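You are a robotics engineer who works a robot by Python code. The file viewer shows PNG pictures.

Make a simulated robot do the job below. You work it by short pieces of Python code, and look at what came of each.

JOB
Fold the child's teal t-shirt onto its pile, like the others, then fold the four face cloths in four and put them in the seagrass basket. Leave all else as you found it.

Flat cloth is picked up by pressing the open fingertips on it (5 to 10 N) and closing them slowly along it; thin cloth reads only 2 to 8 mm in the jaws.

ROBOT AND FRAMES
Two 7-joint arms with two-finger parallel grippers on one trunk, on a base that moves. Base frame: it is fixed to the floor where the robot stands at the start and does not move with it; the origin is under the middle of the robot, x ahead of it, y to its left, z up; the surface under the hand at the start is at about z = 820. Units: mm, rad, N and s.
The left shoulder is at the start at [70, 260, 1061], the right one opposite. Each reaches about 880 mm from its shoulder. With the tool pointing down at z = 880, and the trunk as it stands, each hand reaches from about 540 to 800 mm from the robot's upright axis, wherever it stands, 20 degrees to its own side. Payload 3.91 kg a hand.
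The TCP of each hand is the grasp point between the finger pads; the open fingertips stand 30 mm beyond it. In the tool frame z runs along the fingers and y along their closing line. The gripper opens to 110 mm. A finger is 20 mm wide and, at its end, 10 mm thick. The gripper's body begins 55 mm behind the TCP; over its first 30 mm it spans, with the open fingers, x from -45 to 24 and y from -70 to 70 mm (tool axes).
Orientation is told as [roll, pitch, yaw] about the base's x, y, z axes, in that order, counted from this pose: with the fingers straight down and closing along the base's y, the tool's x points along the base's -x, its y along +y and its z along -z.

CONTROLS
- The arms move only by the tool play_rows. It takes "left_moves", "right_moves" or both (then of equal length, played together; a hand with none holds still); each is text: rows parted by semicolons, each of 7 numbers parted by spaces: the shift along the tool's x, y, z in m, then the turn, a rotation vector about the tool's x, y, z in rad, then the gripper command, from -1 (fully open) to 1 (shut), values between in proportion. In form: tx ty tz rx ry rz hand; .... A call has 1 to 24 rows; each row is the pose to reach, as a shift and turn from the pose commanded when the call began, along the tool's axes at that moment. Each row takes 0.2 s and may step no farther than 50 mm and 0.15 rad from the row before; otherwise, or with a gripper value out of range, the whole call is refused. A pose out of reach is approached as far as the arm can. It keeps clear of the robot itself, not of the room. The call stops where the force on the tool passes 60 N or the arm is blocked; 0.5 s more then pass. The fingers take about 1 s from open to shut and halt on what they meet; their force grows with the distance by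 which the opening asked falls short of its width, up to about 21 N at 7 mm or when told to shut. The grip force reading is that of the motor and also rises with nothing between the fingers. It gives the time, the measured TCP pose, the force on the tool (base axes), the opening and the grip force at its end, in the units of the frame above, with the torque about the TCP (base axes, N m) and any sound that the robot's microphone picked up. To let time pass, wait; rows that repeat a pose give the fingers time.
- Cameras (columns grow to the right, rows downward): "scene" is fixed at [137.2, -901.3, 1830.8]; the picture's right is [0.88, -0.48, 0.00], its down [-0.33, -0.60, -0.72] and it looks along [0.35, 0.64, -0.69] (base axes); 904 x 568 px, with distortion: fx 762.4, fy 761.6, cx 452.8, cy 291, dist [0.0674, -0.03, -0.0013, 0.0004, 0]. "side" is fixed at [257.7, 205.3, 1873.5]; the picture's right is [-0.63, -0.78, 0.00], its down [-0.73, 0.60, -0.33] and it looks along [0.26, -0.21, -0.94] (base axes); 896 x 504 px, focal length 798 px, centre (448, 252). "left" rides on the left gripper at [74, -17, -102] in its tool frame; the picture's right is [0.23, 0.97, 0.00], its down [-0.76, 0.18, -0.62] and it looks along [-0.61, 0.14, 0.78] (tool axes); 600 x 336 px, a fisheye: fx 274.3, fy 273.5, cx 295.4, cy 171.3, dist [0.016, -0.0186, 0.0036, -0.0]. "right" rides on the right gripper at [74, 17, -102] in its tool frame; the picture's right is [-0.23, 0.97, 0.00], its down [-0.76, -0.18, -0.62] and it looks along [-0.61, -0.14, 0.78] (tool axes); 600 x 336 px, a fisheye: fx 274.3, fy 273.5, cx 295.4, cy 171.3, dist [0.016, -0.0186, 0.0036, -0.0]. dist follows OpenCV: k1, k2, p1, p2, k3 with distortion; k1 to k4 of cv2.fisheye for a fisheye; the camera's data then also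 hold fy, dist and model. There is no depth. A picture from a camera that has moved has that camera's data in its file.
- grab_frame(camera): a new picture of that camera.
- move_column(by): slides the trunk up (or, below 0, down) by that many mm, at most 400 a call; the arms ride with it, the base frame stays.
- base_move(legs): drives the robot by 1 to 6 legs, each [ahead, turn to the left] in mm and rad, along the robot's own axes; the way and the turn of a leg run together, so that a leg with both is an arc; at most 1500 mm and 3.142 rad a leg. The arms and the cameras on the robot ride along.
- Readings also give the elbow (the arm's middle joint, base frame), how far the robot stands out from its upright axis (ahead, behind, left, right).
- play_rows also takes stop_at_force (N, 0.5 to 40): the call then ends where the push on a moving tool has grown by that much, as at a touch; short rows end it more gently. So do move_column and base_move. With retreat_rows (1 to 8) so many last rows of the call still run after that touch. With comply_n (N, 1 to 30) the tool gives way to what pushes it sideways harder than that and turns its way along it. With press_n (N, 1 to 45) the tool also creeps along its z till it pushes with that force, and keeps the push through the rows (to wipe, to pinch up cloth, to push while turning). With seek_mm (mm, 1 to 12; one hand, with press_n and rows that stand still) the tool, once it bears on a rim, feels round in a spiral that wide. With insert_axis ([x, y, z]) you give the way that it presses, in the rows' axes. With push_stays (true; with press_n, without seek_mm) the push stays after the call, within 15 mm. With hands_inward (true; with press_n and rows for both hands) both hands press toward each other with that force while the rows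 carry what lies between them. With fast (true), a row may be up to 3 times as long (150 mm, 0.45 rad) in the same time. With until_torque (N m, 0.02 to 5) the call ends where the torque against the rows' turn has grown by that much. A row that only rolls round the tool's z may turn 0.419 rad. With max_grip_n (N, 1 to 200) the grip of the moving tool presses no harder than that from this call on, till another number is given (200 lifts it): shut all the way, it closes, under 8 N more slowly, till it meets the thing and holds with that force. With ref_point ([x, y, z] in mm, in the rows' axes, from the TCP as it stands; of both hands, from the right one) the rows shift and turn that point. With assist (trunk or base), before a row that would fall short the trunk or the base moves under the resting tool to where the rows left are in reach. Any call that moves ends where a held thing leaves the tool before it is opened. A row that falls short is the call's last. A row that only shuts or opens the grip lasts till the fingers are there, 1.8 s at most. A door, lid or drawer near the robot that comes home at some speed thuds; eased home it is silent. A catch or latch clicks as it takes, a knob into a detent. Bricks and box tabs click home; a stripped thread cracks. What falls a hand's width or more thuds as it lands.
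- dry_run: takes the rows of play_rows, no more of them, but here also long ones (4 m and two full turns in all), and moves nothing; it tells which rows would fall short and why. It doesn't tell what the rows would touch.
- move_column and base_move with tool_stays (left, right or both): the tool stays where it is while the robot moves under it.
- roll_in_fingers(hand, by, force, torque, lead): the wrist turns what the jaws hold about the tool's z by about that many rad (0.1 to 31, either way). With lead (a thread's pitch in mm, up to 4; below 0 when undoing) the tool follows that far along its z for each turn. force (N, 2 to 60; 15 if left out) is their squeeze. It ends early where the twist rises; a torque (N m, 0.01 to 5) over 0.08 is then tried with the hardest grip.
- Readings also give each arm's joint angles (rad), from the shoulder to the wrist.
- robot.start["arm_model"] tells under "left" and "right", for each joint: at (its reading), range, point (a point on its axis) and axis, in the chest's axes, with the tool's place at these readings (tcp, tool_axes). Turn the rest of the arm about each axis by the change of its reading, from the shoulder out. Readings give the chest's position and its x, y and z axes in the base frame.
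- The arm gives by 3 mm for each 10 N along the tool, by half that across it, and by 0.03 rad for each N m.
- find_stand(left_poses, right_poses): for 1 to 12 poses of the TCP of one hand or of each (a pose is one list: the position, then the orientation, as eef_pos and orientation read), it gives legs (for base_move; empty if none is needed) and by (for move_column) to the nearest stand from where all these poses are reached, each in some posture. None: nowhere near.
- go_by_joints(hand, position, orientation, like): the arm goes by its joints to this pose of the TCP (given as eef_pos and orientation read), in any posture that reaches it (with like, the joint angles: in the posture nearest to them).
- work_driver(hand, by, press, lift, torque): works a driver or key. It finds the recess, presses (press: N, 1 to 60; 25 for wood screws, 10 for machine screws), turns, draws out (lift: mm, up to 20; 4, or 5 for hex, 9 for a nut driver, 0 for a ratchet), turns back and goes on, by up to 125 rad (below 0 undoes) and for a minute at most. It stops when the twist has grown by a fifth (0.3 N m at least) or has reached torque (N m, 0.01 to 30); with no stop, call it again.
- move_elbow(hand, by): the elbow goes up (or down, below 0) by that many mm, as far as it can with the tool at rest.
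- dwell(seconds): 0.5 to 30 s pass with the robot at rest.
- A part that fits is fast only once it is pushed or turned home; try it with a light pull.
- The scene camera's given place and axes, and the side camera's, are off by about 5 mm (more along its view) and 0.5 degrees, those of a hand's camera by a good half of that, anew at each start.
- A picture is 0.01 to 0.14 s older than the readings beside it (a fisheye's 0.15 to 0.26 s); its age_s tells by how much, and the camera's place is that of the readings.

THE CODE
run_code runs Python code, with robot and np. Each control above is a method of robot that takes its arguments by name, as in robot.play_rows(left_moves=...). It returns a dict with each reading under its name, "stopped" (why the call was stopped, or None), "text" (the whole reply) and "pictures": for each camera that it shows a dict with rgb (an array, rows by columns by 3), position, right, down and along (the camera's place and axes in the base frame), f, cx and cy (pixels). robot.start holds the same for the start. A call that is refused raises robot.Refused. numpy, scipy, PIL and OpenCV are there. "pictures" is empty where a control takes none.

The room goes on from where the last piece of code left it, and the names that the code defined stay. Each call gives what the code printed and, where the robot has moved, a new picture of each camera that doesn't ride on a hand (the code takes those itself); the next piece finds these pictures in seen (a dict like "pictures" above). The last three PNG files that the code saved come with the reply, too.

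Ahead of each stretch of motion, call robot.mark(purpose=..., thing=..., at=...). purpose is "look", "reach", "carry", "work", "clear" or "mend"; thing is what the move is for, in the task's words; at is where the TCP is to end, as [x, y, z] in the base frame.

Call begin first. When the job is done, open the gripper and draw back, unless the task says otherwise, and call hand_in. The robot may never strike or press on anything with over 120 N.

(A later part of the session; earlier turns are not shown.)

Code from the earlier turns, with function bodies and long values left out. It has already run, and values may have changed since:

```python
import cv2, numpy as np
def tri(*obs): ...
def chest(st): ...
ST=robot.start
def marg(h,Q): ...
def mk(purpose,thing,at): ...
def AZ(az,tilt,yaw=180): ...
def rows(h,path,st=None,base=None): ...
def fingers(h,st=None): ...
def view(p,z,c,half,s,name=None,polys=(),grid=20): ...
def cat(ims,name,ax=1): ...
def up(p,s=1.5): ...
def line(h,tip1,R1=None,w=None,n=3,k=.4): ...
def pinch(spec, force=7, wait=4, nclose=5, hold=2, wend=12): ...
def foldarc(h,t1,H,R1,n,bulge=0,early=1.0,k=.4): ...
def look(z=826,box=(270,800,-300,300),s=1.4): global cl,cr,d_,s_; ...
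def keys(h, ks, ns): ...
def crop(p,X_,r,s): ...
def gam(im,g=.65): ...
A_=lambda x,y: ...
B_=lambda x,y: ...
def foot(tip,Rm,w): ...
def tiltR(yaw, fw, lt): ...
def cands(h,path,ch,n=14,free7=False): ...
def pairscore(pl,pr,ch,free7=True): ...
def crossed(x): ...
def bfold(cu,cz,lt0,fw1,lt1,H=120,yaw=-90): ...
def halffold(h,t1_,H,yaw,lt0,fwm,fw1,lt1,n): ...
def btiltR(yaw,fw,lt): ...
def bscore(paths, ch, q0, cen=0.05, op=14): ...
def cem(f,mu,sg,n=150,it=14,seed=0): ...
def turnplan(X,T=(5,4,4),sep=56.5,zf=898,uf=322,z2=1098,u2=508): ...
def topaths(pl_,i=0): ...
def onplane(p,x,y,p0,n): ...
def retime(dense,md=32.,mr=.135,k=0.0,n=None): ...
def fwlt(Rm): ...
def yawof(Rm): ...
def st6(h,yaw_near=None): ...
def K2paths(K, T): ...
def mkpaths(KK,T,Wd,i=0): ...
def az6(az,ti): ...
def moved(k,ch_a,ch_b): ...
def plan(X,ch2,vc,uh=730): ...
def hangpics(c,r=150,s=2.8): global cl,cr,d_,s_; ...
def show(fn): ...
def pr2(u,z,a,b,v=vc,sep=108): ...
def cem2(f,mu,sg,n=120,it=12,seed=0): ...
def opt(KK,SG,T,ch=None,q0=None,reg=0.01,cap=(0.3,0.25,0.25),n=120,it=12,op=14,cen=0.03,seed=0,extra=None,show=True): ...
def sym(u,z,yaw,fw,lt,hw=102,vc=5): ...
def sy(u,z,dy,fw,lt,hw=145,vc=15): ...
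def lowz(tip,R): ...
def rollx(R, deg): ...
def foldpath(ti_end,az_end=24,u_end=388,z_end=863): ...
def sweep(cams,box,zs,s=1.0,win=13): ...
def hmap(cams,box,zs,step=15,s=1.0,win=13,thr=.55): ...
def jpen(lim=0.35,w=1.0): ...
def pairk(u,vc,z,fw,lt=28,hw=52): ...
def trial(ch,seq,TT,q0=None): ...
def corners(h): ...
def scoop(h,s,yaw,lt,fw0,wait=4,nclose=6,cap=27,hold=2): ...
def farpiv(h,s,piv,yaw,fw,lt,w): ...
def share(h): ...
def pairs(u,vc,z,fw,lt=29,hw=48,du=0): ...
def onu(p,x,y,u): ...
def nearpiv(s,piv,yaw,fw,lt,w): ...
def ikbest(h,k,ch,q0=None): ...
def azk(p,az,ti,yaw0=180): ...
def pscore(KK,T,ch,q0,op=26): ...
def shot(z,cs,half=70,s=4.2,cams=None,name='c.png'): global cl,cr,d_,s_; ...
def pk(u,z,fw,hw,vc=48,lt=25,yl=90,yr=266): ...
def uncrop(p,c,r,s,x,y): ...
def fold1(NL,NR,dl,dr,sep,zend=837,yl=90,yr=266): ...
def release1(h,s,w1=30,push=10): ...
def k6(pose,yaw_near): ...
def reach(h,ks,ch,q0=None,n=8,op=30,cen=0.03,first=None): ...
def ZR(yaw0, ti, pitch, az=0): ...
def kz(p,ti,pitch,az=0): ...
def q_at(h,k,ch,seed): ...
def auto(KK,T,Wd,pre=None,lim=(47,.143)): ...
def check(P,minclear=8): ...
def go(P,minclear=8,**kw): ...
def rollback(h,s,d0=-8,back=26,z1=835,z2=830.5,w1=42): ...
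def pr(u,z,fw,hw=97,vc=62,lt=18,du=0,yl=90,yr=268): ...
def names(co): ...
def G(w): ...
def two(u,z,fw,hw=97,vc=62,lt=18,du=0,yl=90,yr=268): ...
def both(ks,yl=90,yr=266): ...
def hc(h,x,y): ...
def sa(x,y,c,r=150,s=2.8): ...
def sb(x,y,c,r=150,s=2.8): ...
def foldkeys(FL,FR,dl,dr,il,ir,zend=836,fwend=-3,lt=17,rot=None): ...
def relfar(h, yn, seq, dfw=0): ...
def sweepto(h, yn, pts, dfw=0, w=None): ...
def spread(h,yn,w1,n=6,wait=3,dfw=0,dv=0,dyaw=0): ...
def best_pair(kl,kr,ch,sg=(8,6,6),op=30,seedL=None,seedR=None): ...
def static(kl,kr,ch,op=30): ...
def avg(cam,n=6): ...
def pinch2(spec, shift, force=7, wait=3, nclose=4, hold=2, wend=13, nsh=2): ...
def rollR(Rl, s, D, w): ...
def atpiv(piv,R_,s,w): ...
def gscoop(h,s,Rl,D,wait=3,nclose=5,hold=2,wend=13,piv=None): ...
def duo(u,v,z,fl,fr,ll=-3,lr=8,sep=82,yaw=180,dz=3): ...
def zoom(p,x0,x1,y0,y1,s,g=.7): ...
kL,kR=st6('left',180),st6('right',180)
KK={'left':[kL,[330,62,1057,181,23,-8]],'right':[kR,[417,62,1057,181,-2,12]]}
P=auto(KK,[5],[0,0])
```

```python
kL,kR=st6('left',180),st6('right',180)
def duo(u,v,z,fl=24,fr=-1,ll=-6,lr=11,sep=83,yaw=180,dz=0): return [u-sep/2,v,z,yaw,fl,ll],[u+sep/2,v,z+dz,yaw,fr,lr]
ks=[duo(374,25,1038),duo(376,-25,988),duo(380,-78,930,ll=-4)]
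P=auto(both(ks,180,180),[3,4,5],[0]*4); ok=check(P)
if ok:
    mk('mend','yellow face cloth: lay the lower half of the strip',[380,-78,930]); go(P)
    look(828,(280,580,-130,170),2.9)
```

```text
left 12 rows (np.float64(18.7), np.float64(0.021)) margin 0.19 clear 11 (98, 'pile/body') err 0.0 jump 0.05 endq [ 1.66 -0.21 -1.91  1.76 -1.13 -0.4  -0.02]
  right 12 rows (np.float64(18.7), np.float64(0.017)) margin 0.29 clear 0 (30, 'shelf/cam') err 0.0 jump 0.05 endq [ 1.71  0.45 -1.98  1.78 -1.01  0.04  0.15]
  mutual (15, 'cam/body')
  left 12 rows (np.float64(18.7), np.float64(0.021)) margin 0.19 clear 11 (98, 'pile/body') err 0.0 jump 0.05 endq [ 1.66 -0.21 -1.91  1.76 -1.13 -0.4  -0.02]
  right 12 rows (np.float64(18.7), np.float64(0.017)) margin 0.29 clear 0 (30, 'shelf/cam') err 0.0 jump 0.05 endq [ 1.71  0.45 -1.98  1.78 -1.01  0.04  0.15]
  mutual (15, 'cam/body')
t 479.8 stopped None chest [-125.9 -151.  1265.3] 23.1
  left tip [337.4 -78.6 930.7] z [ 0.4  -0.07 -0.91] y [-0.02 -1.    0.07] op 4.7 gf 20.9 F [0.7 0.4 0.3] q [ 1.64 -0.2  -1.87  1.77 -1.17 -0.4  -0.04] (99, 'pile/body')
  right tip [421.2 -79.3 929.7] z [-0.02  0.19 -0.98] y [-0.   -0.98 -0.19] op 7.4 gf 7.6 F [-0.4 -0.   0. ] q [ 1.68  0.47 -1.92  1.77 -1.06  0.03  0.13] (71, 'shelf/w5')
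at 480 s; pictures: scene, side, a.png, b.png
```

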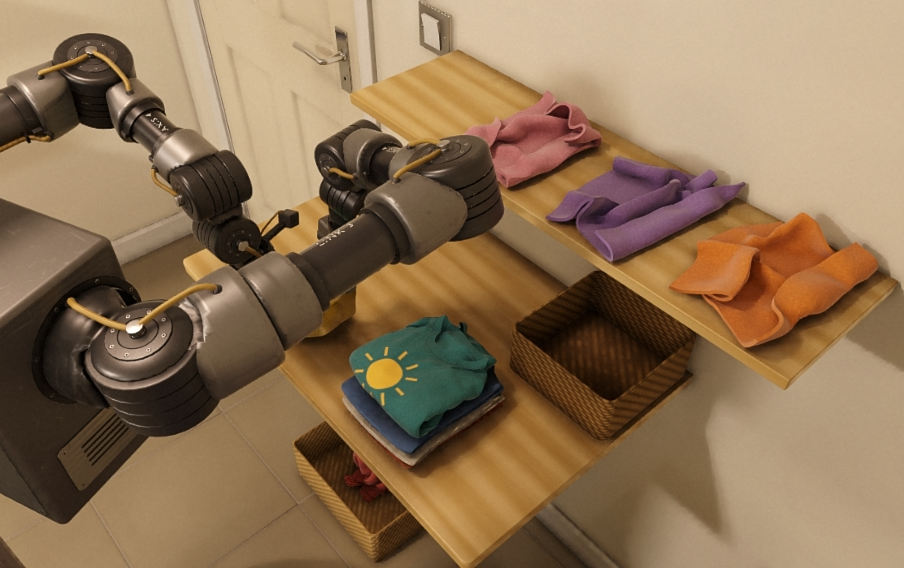

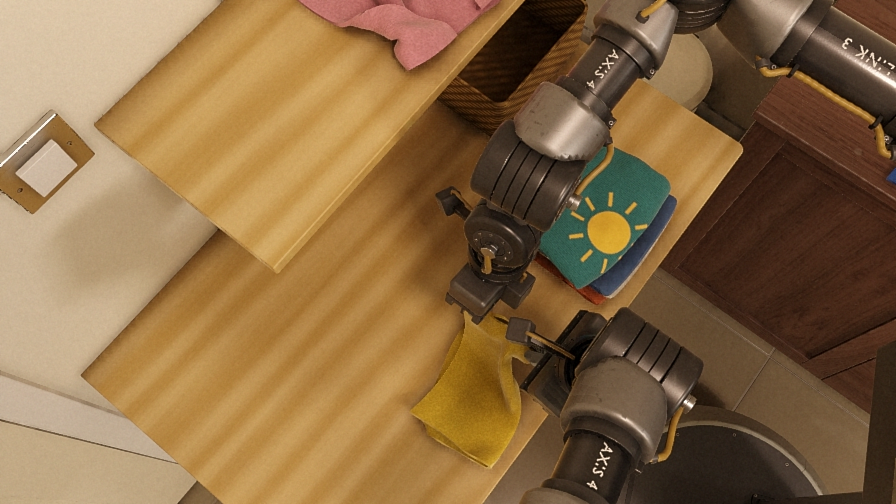

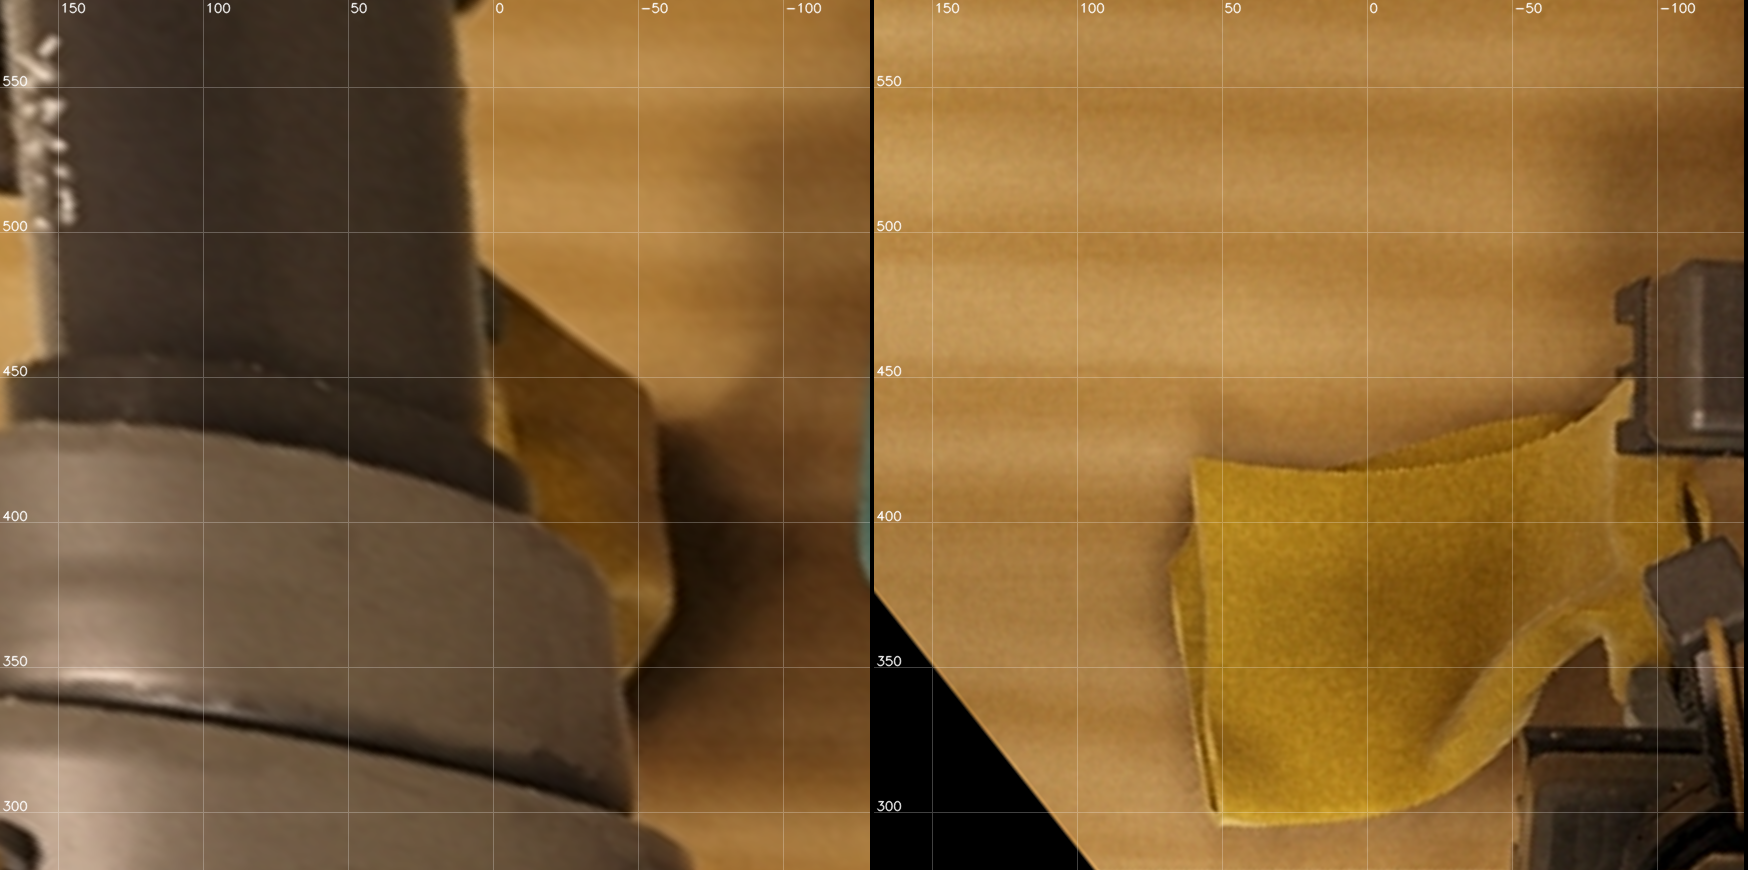

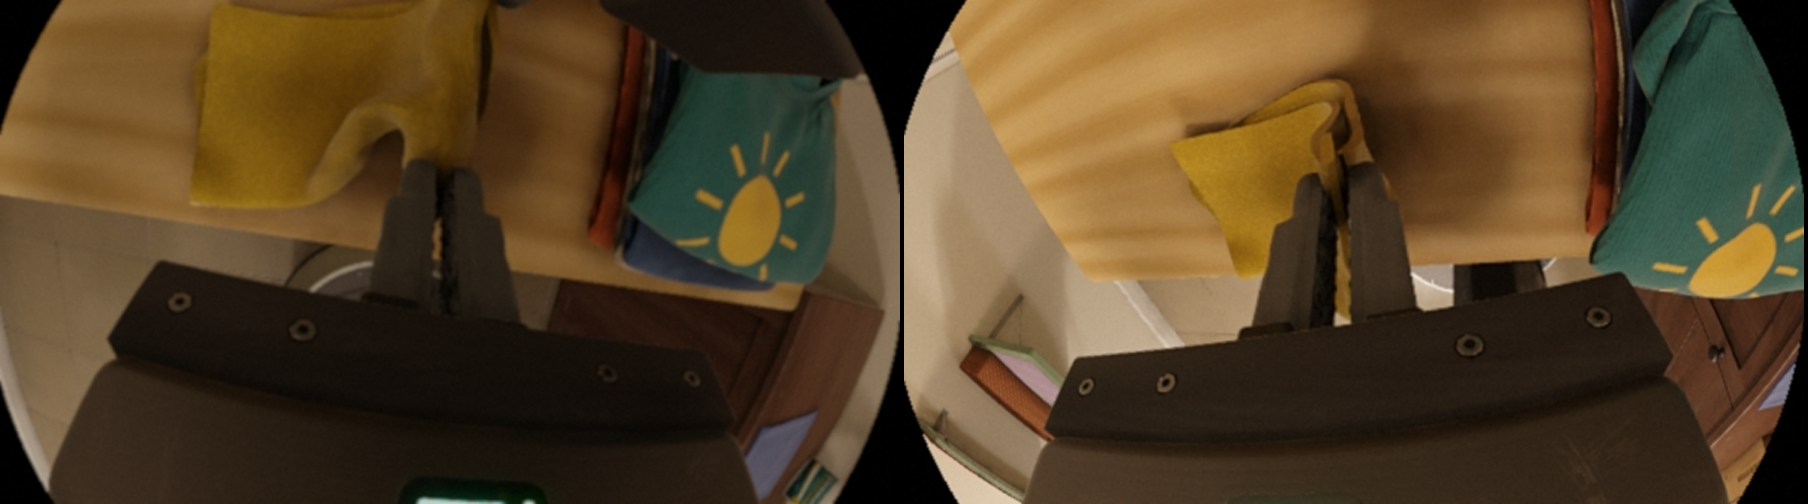

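```python
d_,cl,cr=avg('side',4),avg('left',4),avg('right',4)
cat([zoom(d_,400,470,370,460,9),zoom(cr,160,320,40,150,7)],'a.png')
```

```text
at 480 s; pictures: a.png
```

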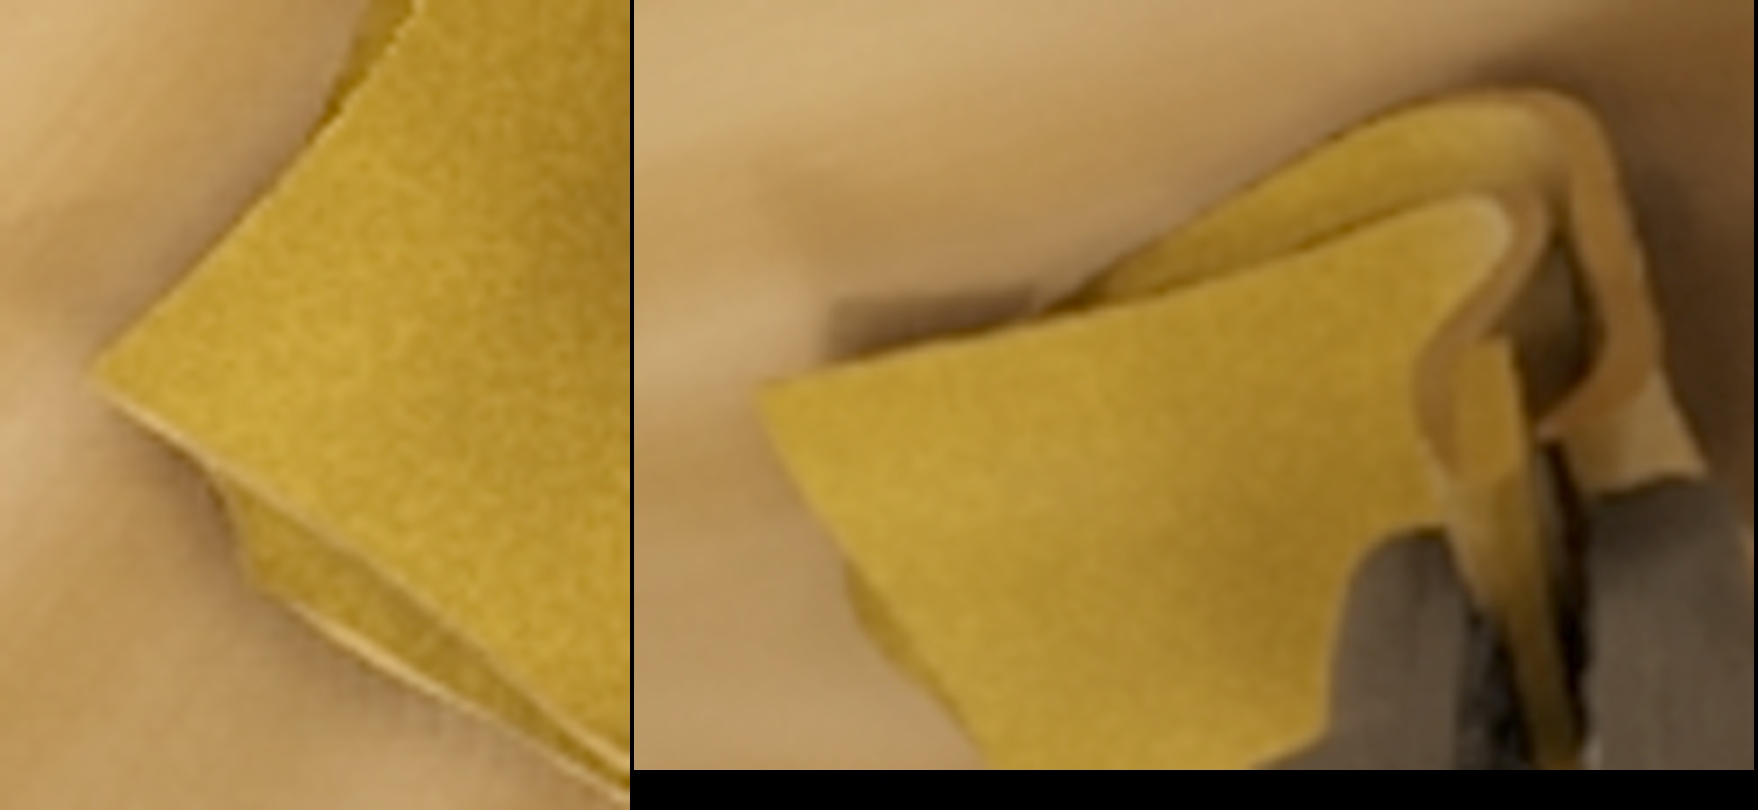

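```python
kL,kR=st6('left',180),st6('right',180)
KK={'left':[kL,[329,-36,903,182,24,-7],[323,4,873,183,24,-10],[321,22,850,184,24,-11]],
    'right':[kR,[412,-33,903,182,-1,7],[406,11,873,183,-1,2],[404,31,849,184,-1,-1]]}
P=auto(KK,[3,3,3],[0]*4); ok=check(P)
if ok:
    mk('work','yellow face cloth: second fold',[362,26,850]); go(P)
    look(832,(280,580,-130,170),2.9)
```

```text
left 9 rows (np.float64(18.4), np.float64(0.022)) margin 0.25 clear 8 (81, 'counter/finger') err 0.0 jump 0.06 endq [ 1.46  0.16 -1.98  1.86 -0.85 -0.55 -0.36]
  right 9 rows (np.float64(19.8), np.float64(0.032)) margin 0.36 clear 0 (72, 'shelf/w5') err 0.0 jump 0.09 endq [ 1.56 -0.04 -2.07  1.19 -1.11  0.18  0.04]
  mutual (14, 'cam/body')
  left 9 rows (np.float64(18.4), np.float64(0.022)) margin 0.25 clear 8 (81, 'counter/finger') err 0.0 jump 0.06 endq [ 1.46  0.16 -1.98  1.86 -0.85 -0.55 -0.36]
  right 9 rows (np.float64(19.8), np.float64(0.032)) margin 0.36 clear 0 (72, 'shelf/w5') err 0.0 jump 0.09 endq [ 1.56 -0.04 -2.07  1.19 -1.11  0.18  0.04]
  mutual (14, 'cam/body')
t 482.2 stopped None chest [-125.9 -151.4 1265.2] 23.1
  left tip [321.3  22.8 850.4] z [ 0.4  -0.17 -0.9 ] y [ 0.03 -0.98  0.2 ] op 4.8 gf 20.4 F [1.3 0.3 1.6] q [ 1.46  0.16 -1.98  1.86 -0.85 -0.56 -0.36] (82, 'counter/finger')
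  right tip [404.5  31.4 849.2] z [-0.02 -0.02 -1.  ] y [ 0.07 -1.    0.02] op 7.4 gf 7.3 F [-0.8 -0.5  0.1] q [ 1.54 -0.04 -2.04  1.18 -1.14  0.16  0.02] (87, 'counter/finger')
at 482 s; pictures: scene, side, a.png, b.png
```

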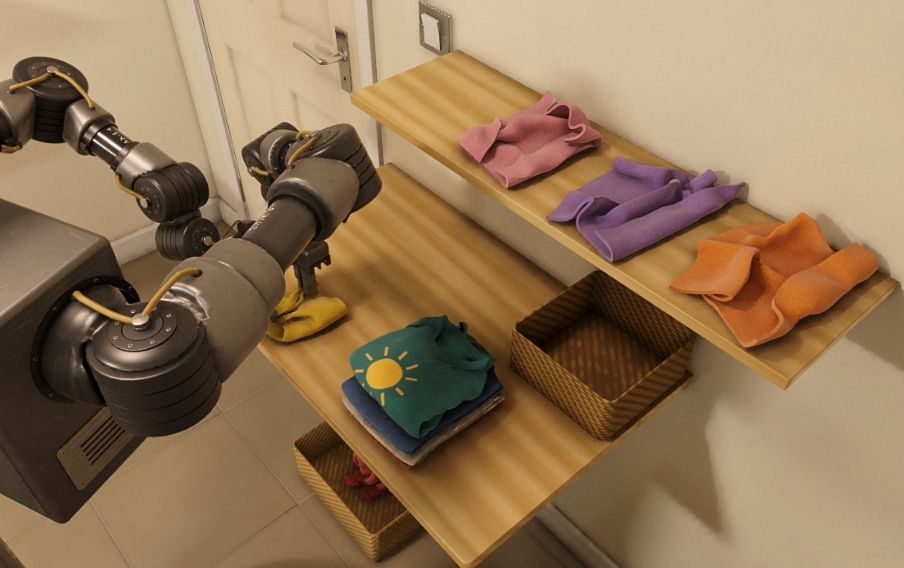

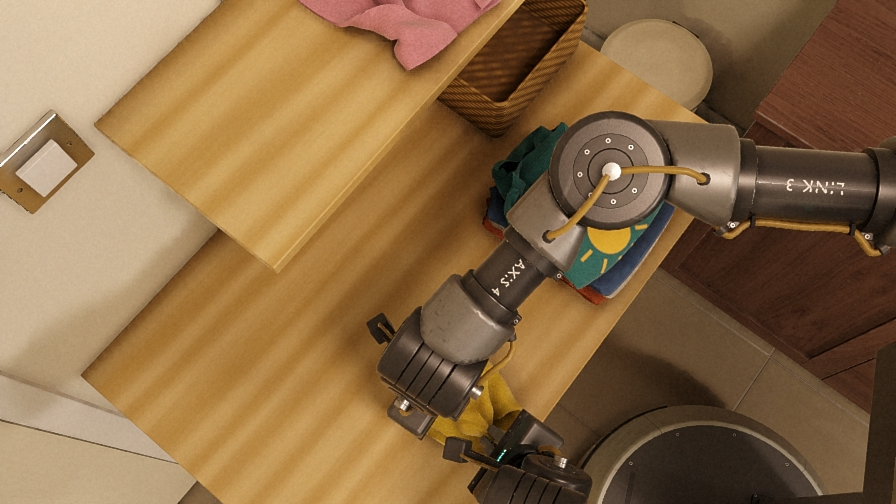

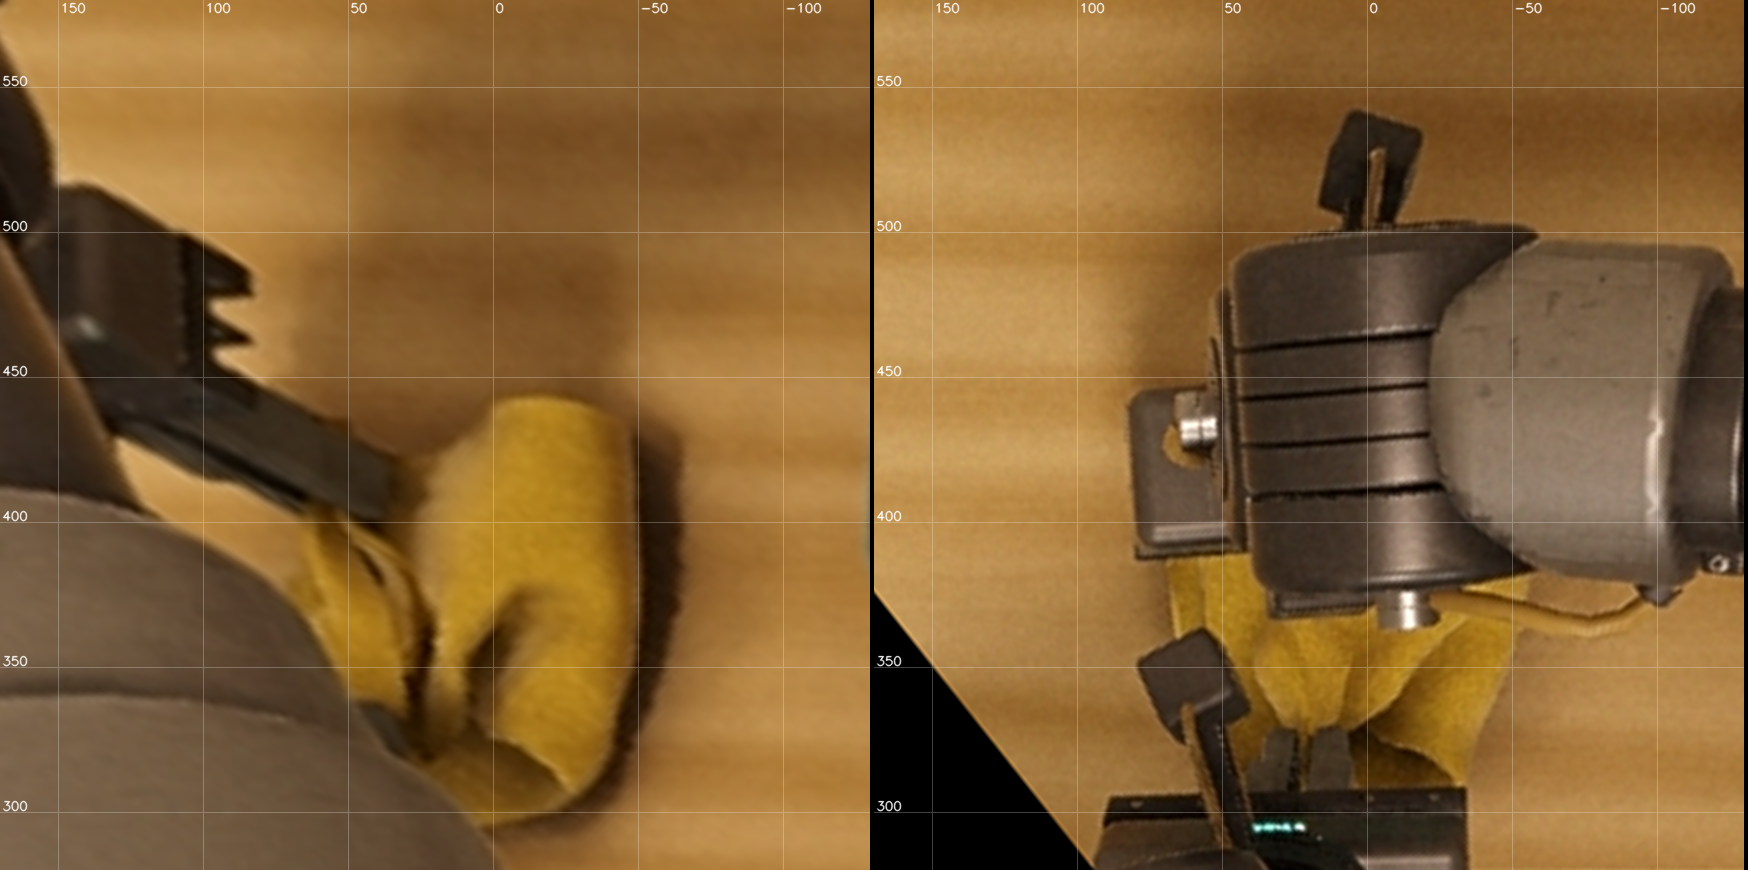

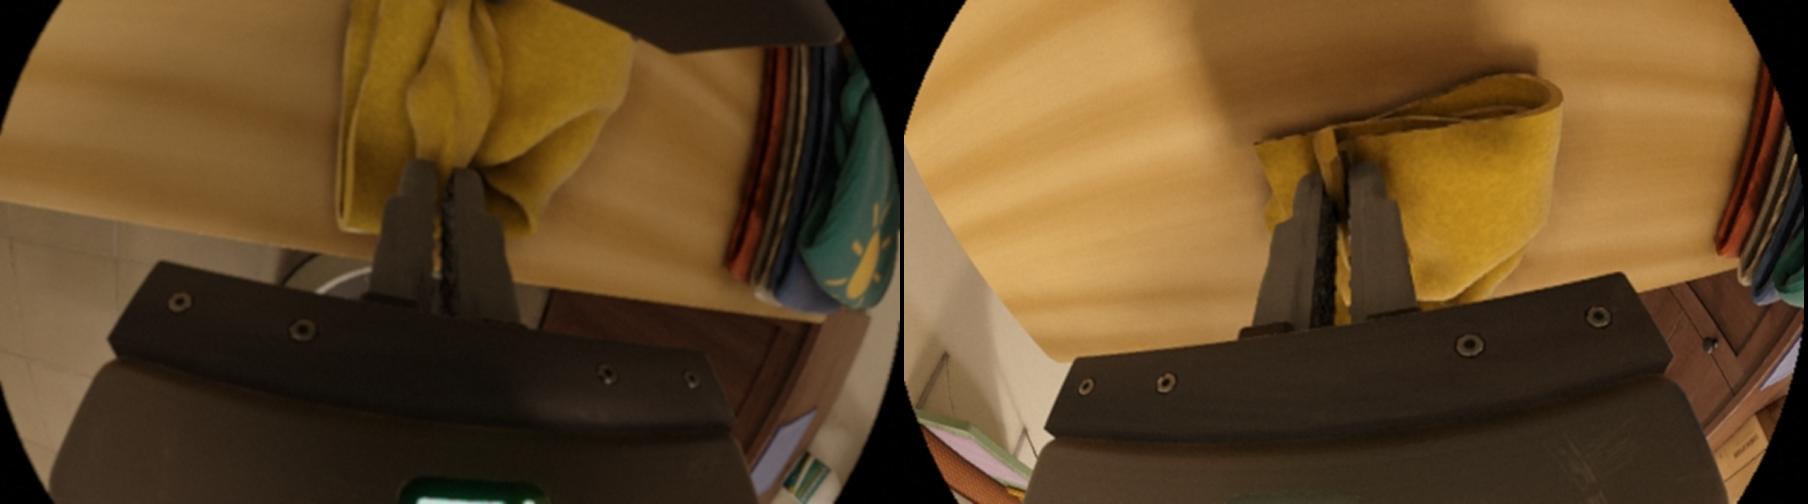

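```python
kL,kR=st6('left',180),st6('right',180)
KK={'left':[kL,[321,30,853,184,24,-11],[316,45,890,182,26,-12],[318,150,1010,150,28,-14]],
    'right':[kR,[404,39,851,184,-1,0],[404,40,885,186,2,3],[400,-20,935,200,10,10]]}
P=auto(KK,[3,2,5],[0,36,38,38]); ok=check(P)
if ok:
    mk('clear','yellow face cloth: let go of the second fold',[400,-20,935]); go(P)
    look(834,(260,520,-110,150),3.3)
```

```text
left 11 rows (np.float64(31.7), np.float64(0.141)) margin 0.41 clear 0 (79, 'counter/finger') err 0.0 jump 0.18 endq [ 1.81  0.56 -1.92  2.1  -0.86 -0.26 -1.03]
  right 11 rows (np.float64(19.6), np.float64(0.062)) margin 0.32 clear 2 (89, 'counter/finger') err 0.0 jump 0.09 endq [ 1.75  0.24 -2.01  1.82 -1.06 -0.16  0.04]
  mutual (15, 'cam/body')
  left 11 rows (np.float64(31.7), np.float64(0.141)) margin 0.41 clear 0 (79, 'counter/finger') err 0.0 jump 0.18 endq [ 1.81  0.56 -1.92  2.1  -0.86 -0.26 -1.03]
  right 11 rows (np.float64(19.6), np.float64(0.062)) margin 0.32 clear 2 (89, 'counter/finger') err 0.0 jump 0.09 endq [ 1.75  0.24 -2.01  1.82 -1.06 -0.16  0.04]
  mutual (15, 'cam/body')
t 484.8 stopped None chest [-125.8 -151.1 1263.8] 23.1
  left tip [ 318.   149.7 1009.9] z [ 0.46 -0.21 -0.86] y [-0.49 -0.87 -0.04] op 38.7 gf 0.1 F [0.8 0.6 0.4] q [ 1.82  0.56 -1.92  2.1  -0.86 -0.26 -1.02] (228, 'shelf/cam')
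  right tip [399.8 -20.3 934.9] z [ 0.18  0.17 -0.97] y [ 0.35 -0.93 -0.1 ] op 38.7 gf 0.0 F [0. 0. 0.] q [ 1.74  0.25 -1.98  1.83 -1.08 -0.17  0.04] (99, 'shelf/cam')
at 485 s; pictures: scene, side, a.png, b.png
```

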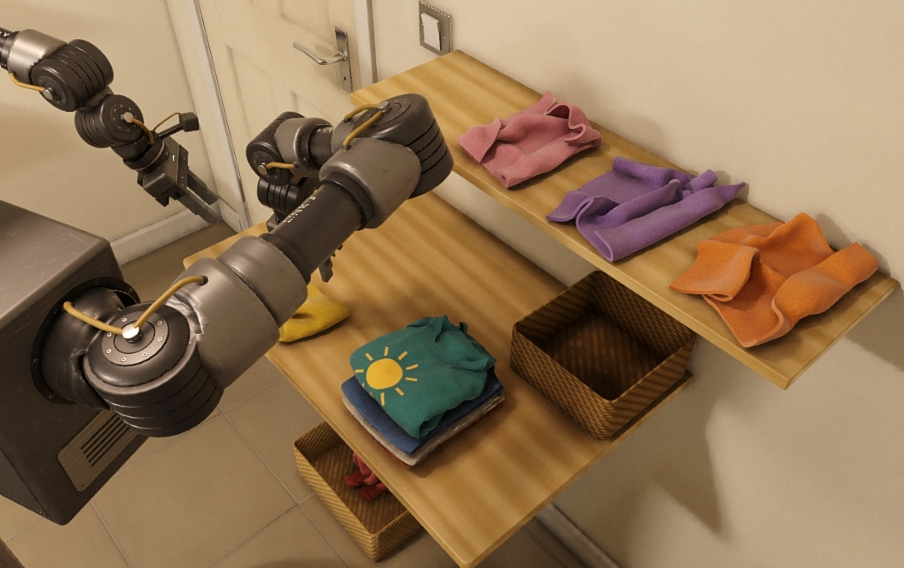

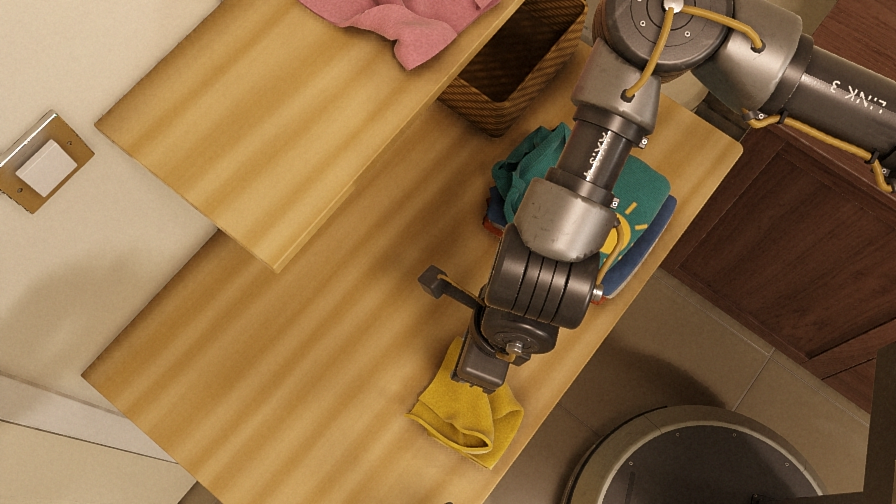

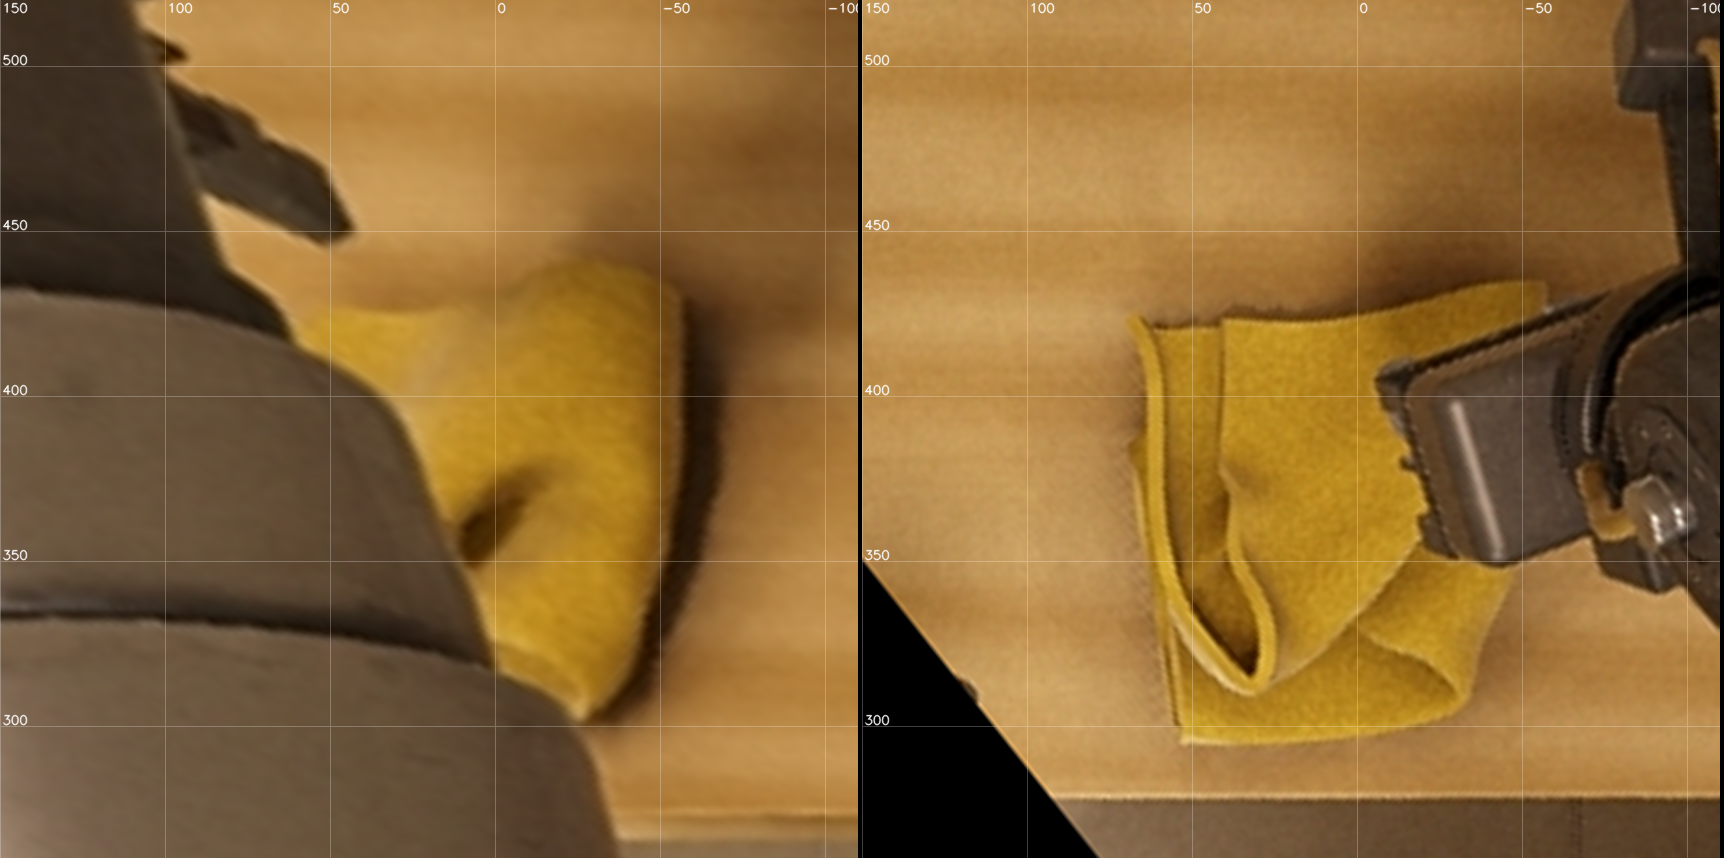

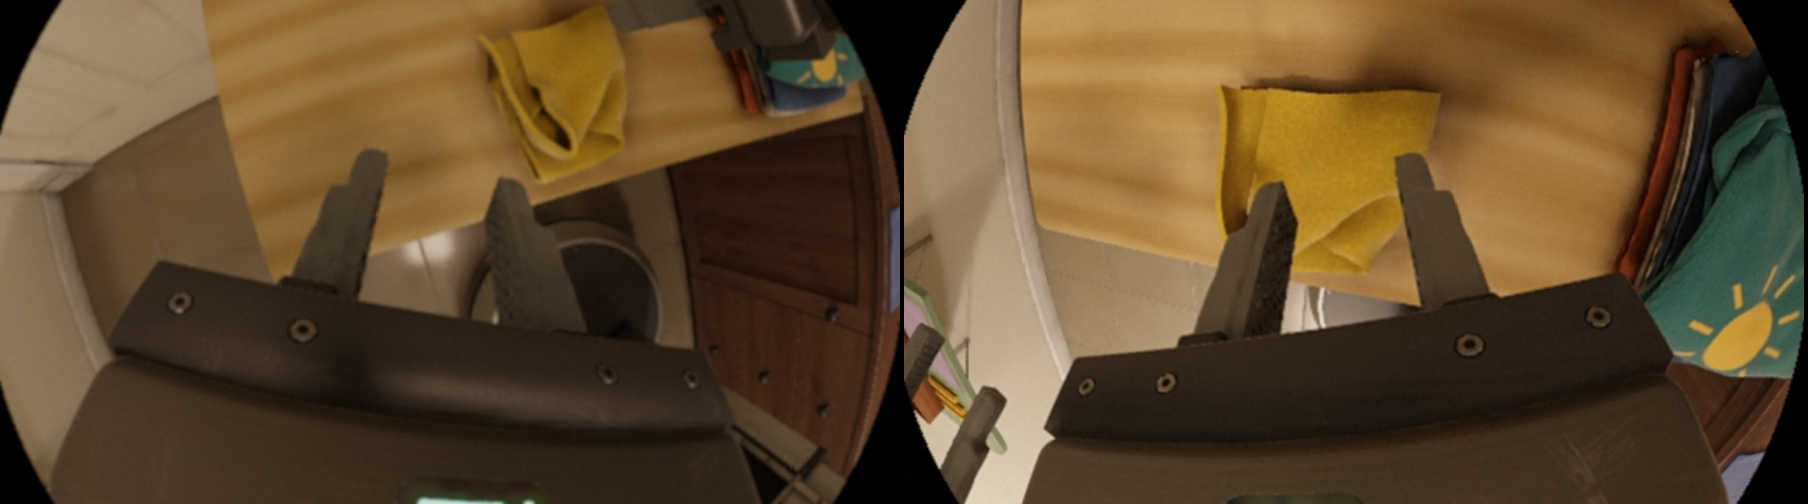

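```python
s_,d_,cl,cr=avg('scene',4),avg('side',4),avg('left',4),avg('right',4)
cat([zoom(d_,400,535,335,475,6),zoom(cl,305,435,0,130,6.4)],'a.png')
cat([zoom(cr,195,375,40,195,5),zoom(s_,270,360,280,350,9)],'b.png')
```

```text
at 485 s; pictures: a.png, b.png
```

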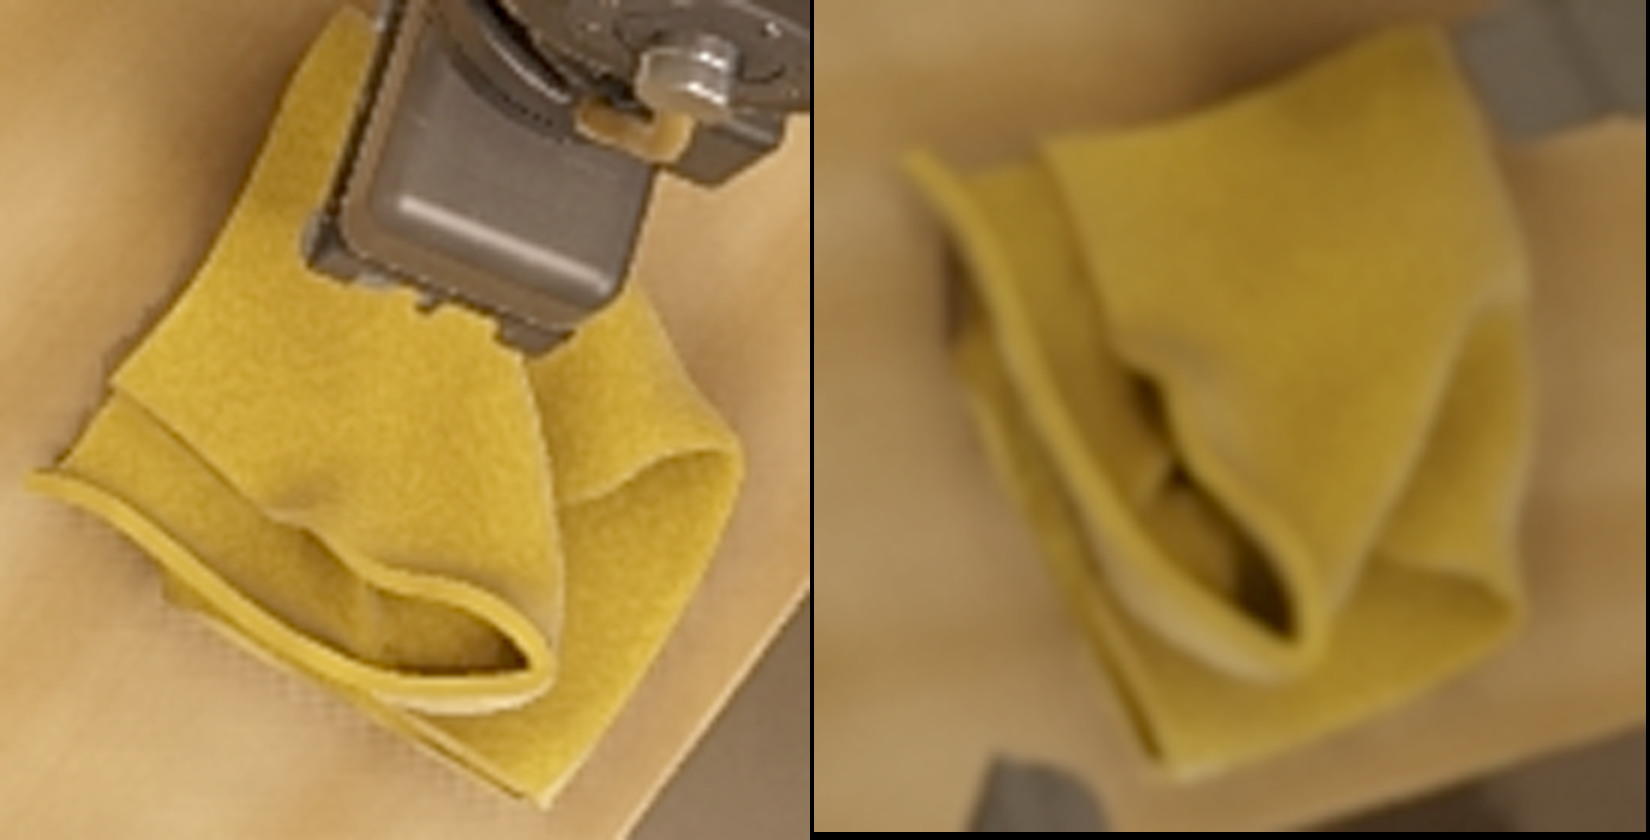

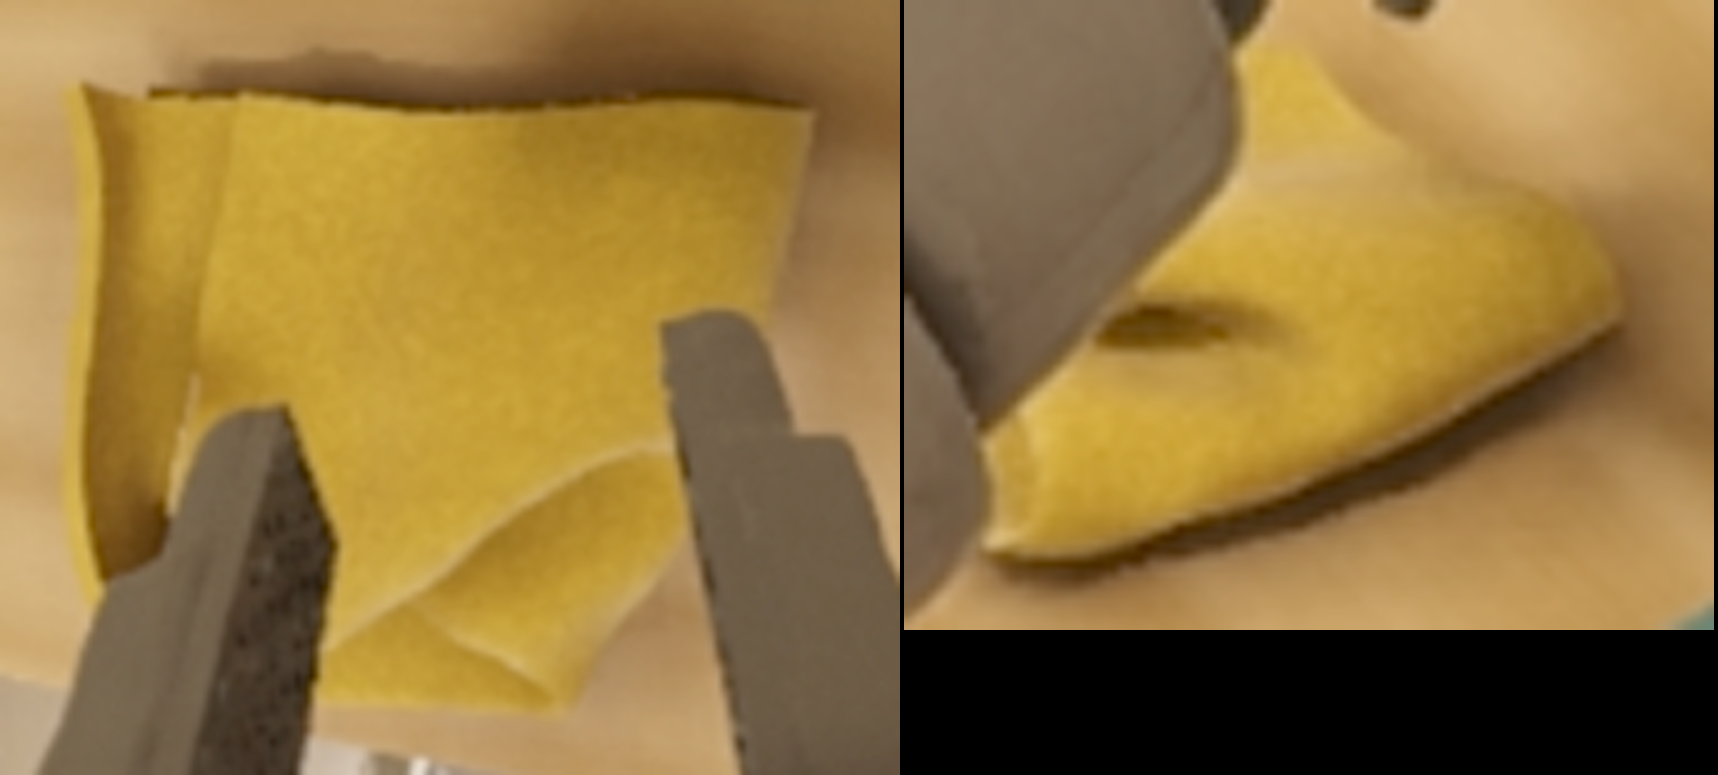

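```python
A=lambda x,y:(d_,400+(x+.5)/6-.5,335+(y+.5)/6-.5); B=lambda x,y:(cl,305+(x-814+.5)/6.4-.5,(y+.5)/6.4-.5); C=lambda x,y:(cr,195+(x+.5)/5-.5,40+(y+.5)/5-.5); D_=lambda x,y:(s_,270+(x-904+.5)/9-.5,280+(y+.5)/9-.5)
print('tube corner',tri(A(548,668),B(1312,655)))
print('2nd far corner',tri(A(30,478),B(910,158),C(75,88)))
print('top far corner',tri(A(112,385),B(1043,143),C(240,97)))
print('top edge kink',tri(A(275,513),B(1125,355)))
print('spine near',tri(A(740,455),B(1520,610),C(565,705),D_(985,548)))
print('lower tube corner',tri(A(545,805),B(1172,775)))
print('crossing',tri(A(562,505),C(405,600)))
print('spine far',tri(C(810,112),D_(1618,290),B(1435,25)))
```

```text
tube corner (array([313. ,  33.3, 865.8]), [1.6, 1.6])
2nd far corner (array([422.9,  70.8, 855.1]), [2.4, 1.9, 0.5])
top far corner (array([422.7,  43.1, 846.8]), [2.0, 1.5, 0.5])
top edge kink (array([377.9,  42.3, 846.5]), [1.2, 1.2])
spine near (array([307.1, -29.3, 834.1]), [2.3, 4.5, 1.7, 6.3])
lower tube corner (array([296.8,  51.1, 819.6]), [1.6, 1.6])
crossing (array([330.6,   3.2, 844.3]), [1.1, 1.1])
spine far (array([435. , -53.7, 839.9]), [0.7, 2.5, 3.1])
at 485 s; pictures: none, as the robot has not moved
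```

```python
def R2k(t,Rm,yn):
    y=yawof(Rm); y+=360*np.round((yn-y)/360); return np.r_[t,y,fwlt(Rm)]
ch1=chest(ST)
for az,ti in((3,28),(3,22),(3,15),(12,25)):
    Rl=AZ(az,ti); piv=np.array([374,32,836.])
    ks=[list(R2k(atpiv(piv,rollR(Rl,1,8,w),1,w),rollR(Rl,1,8,w),180)) for w in(42,14)]
    print(az,ti,np.round(ks).tolist(),reach('right',ks,ch1,first=st6('right',180)))
```

```text
3 28 [[375.0, 53.0, 833.0, 181.0, 28.0, -10.0], [375.0, 39.0, 834.0, 177.0, 29.0, -24.0]] ([(0.05, 0, (62, 'counter/finger')), (0.01, 23, (55, 'counter/body'))], array([ 1.46, -0.39, -2.21,  1.08, -1.46, -0.14,  0.42]))
3 22 [[374.0, 53.0, 833.0, 181.0, 22.0, -9.0], [375.0, 39.0, 834.0, 179.0, 23.0, -21.0]] ([(0.09, 0, (64, 'counter/finger')), (0.01, 10, (59, 'counter/body'))], array([ 1.46, -0.39, -2.18,  1.  , -1.46, -0.07,  0.3 ]))
3 15 [[374.0, 53.0, 833.0, 182.0, 15.0, -9.0], [374.0, 39.0, 834.0, 180.0, 16.0, -20.0]] ([(0.13, 0, (65, 'counter/finger')), (0.01, 2, (60, 'counter/finger'))], array([ 1.45, -0.39, -2.15,  0.89, -1.46,  0.02,  0.15]))
12 25 [[371.0, 53.0, 833.0, 190.0, 26.0, -5.0], [374.0, 39.0, 834.0, 187.0, 29.0, -18.0]] ([(0.11, 0, (63, 'counter/finger')), (0.01, 4, (54, 'counter/body'))], array([ 1.46, -0.39, -2.19,  1.11, -1.46, -0.19,  0.29]))
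at 485 s; pictures: none, as the robot has not moved
```

```python
Rl=AZ(4,25); piv=np.array([370,16,852.])
R1=rollR(Rl,1,2.5,35); k1=list(R2k(atpiv(piv,R1,1,35),R1,180)); R2=rollR(Rl,1,2.5,14); k2=list(R2k(atpiv(piv+[9,0,-19],R2,1,14),R2,180))
print(np.round([k1,k2]),reach('right',[k1,k2],ch1,first=st6('right',180)))
KK={'right':[st6('right',180),[372,22,895,188,20,3],k1],'left':[st6('left',150),[340,200,1090,125,27,-15],[365,235,1160,105,26,-15]]}
P=auto(KK,[4,4],{'right':[38,35,35],'left':[38,36,36]}); ok=check(P)
if ok:
    mk('reach','folded yellow face cloth: its open end',k1[:3]); go(P)
    shot(836,[('right',(375,30))],half=80,s=5.5)
```

```text
[[369.  33. 851. 183.  25.  -2.]
 [379.  23. 832. 183.  25.  -5.]] ([(0.2, 0, (84, 'counter/finger')), (0.16, 0, (64, 'counter/finger'))], array([ 1.55, -0.22, -2.2 ,  1.45, -1.25, -0.29,  0.52]))
  right 8 rows (np.float64(21.1), np.float64(0.084)) margin 0.19 clear 7 (83, 'counter/finger') err 0.0 jump 0.14 endq [ 1.59 -0.21 -2.16  1.53 -1.25 -0.31  0.56]
  left 8 rows (np.float64(25.9), np.float64(0.116)) margin 0.43 clear 7 (268, 'shelf/cam') err 0.0 jump 0.14 endq [ 2.12  0.62 -1.93  1.76 -0.94  0.28 -2.01]
  mutual (96, 'cam/w5')
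  right 8 rows (np.float64(21.1), np.float64(0.084)) margin 0.19 clear 7 (83, 'counter/finger') err 0.0 jump 0.14 endq [ 1.59 -0.21 -2.16  1.53 -1.25 -0.31  0.56]
  left 8 rows (np.float64(25.9), np.float64(0.116)) margin 0.43 clear 7 (268, 'shelf/cam') err 0.0 jump 0.14 endq [ 2.12  0.62 -1.93  1.76 -0.94  0.28 -2.01]
  mutual (96, 'cam/w5')
t 487.3 stopped None chest [-125.9 -151.1 1265.5] 23.1
  left tip [ 364.8  235.8 1159.3] z [ 0.43 -0.24 -0.87] y [-0.88 -0.31 -0.35] op 35.8 gf 0.0 F [0.8 0.6 0.3] q [ 2.11  0.62 -1.92  1.77 -0.94  0.27 -2.  ] (268, 'shelf/cam')
  right tip [369.3  33.6 851.1] z [ 0.42 -0.03 -0.91] y [ 0.04 -1.    0.05] op 34.8 gf 0.1 F [-0.1 -0.2  0.5] q [ 1.56 -0.18 -2.11  1.52 -1.29 -0.34  0.53] (84, 'counter/finger')
at 487 s; pictures: scene, side, c.png, b.png
```

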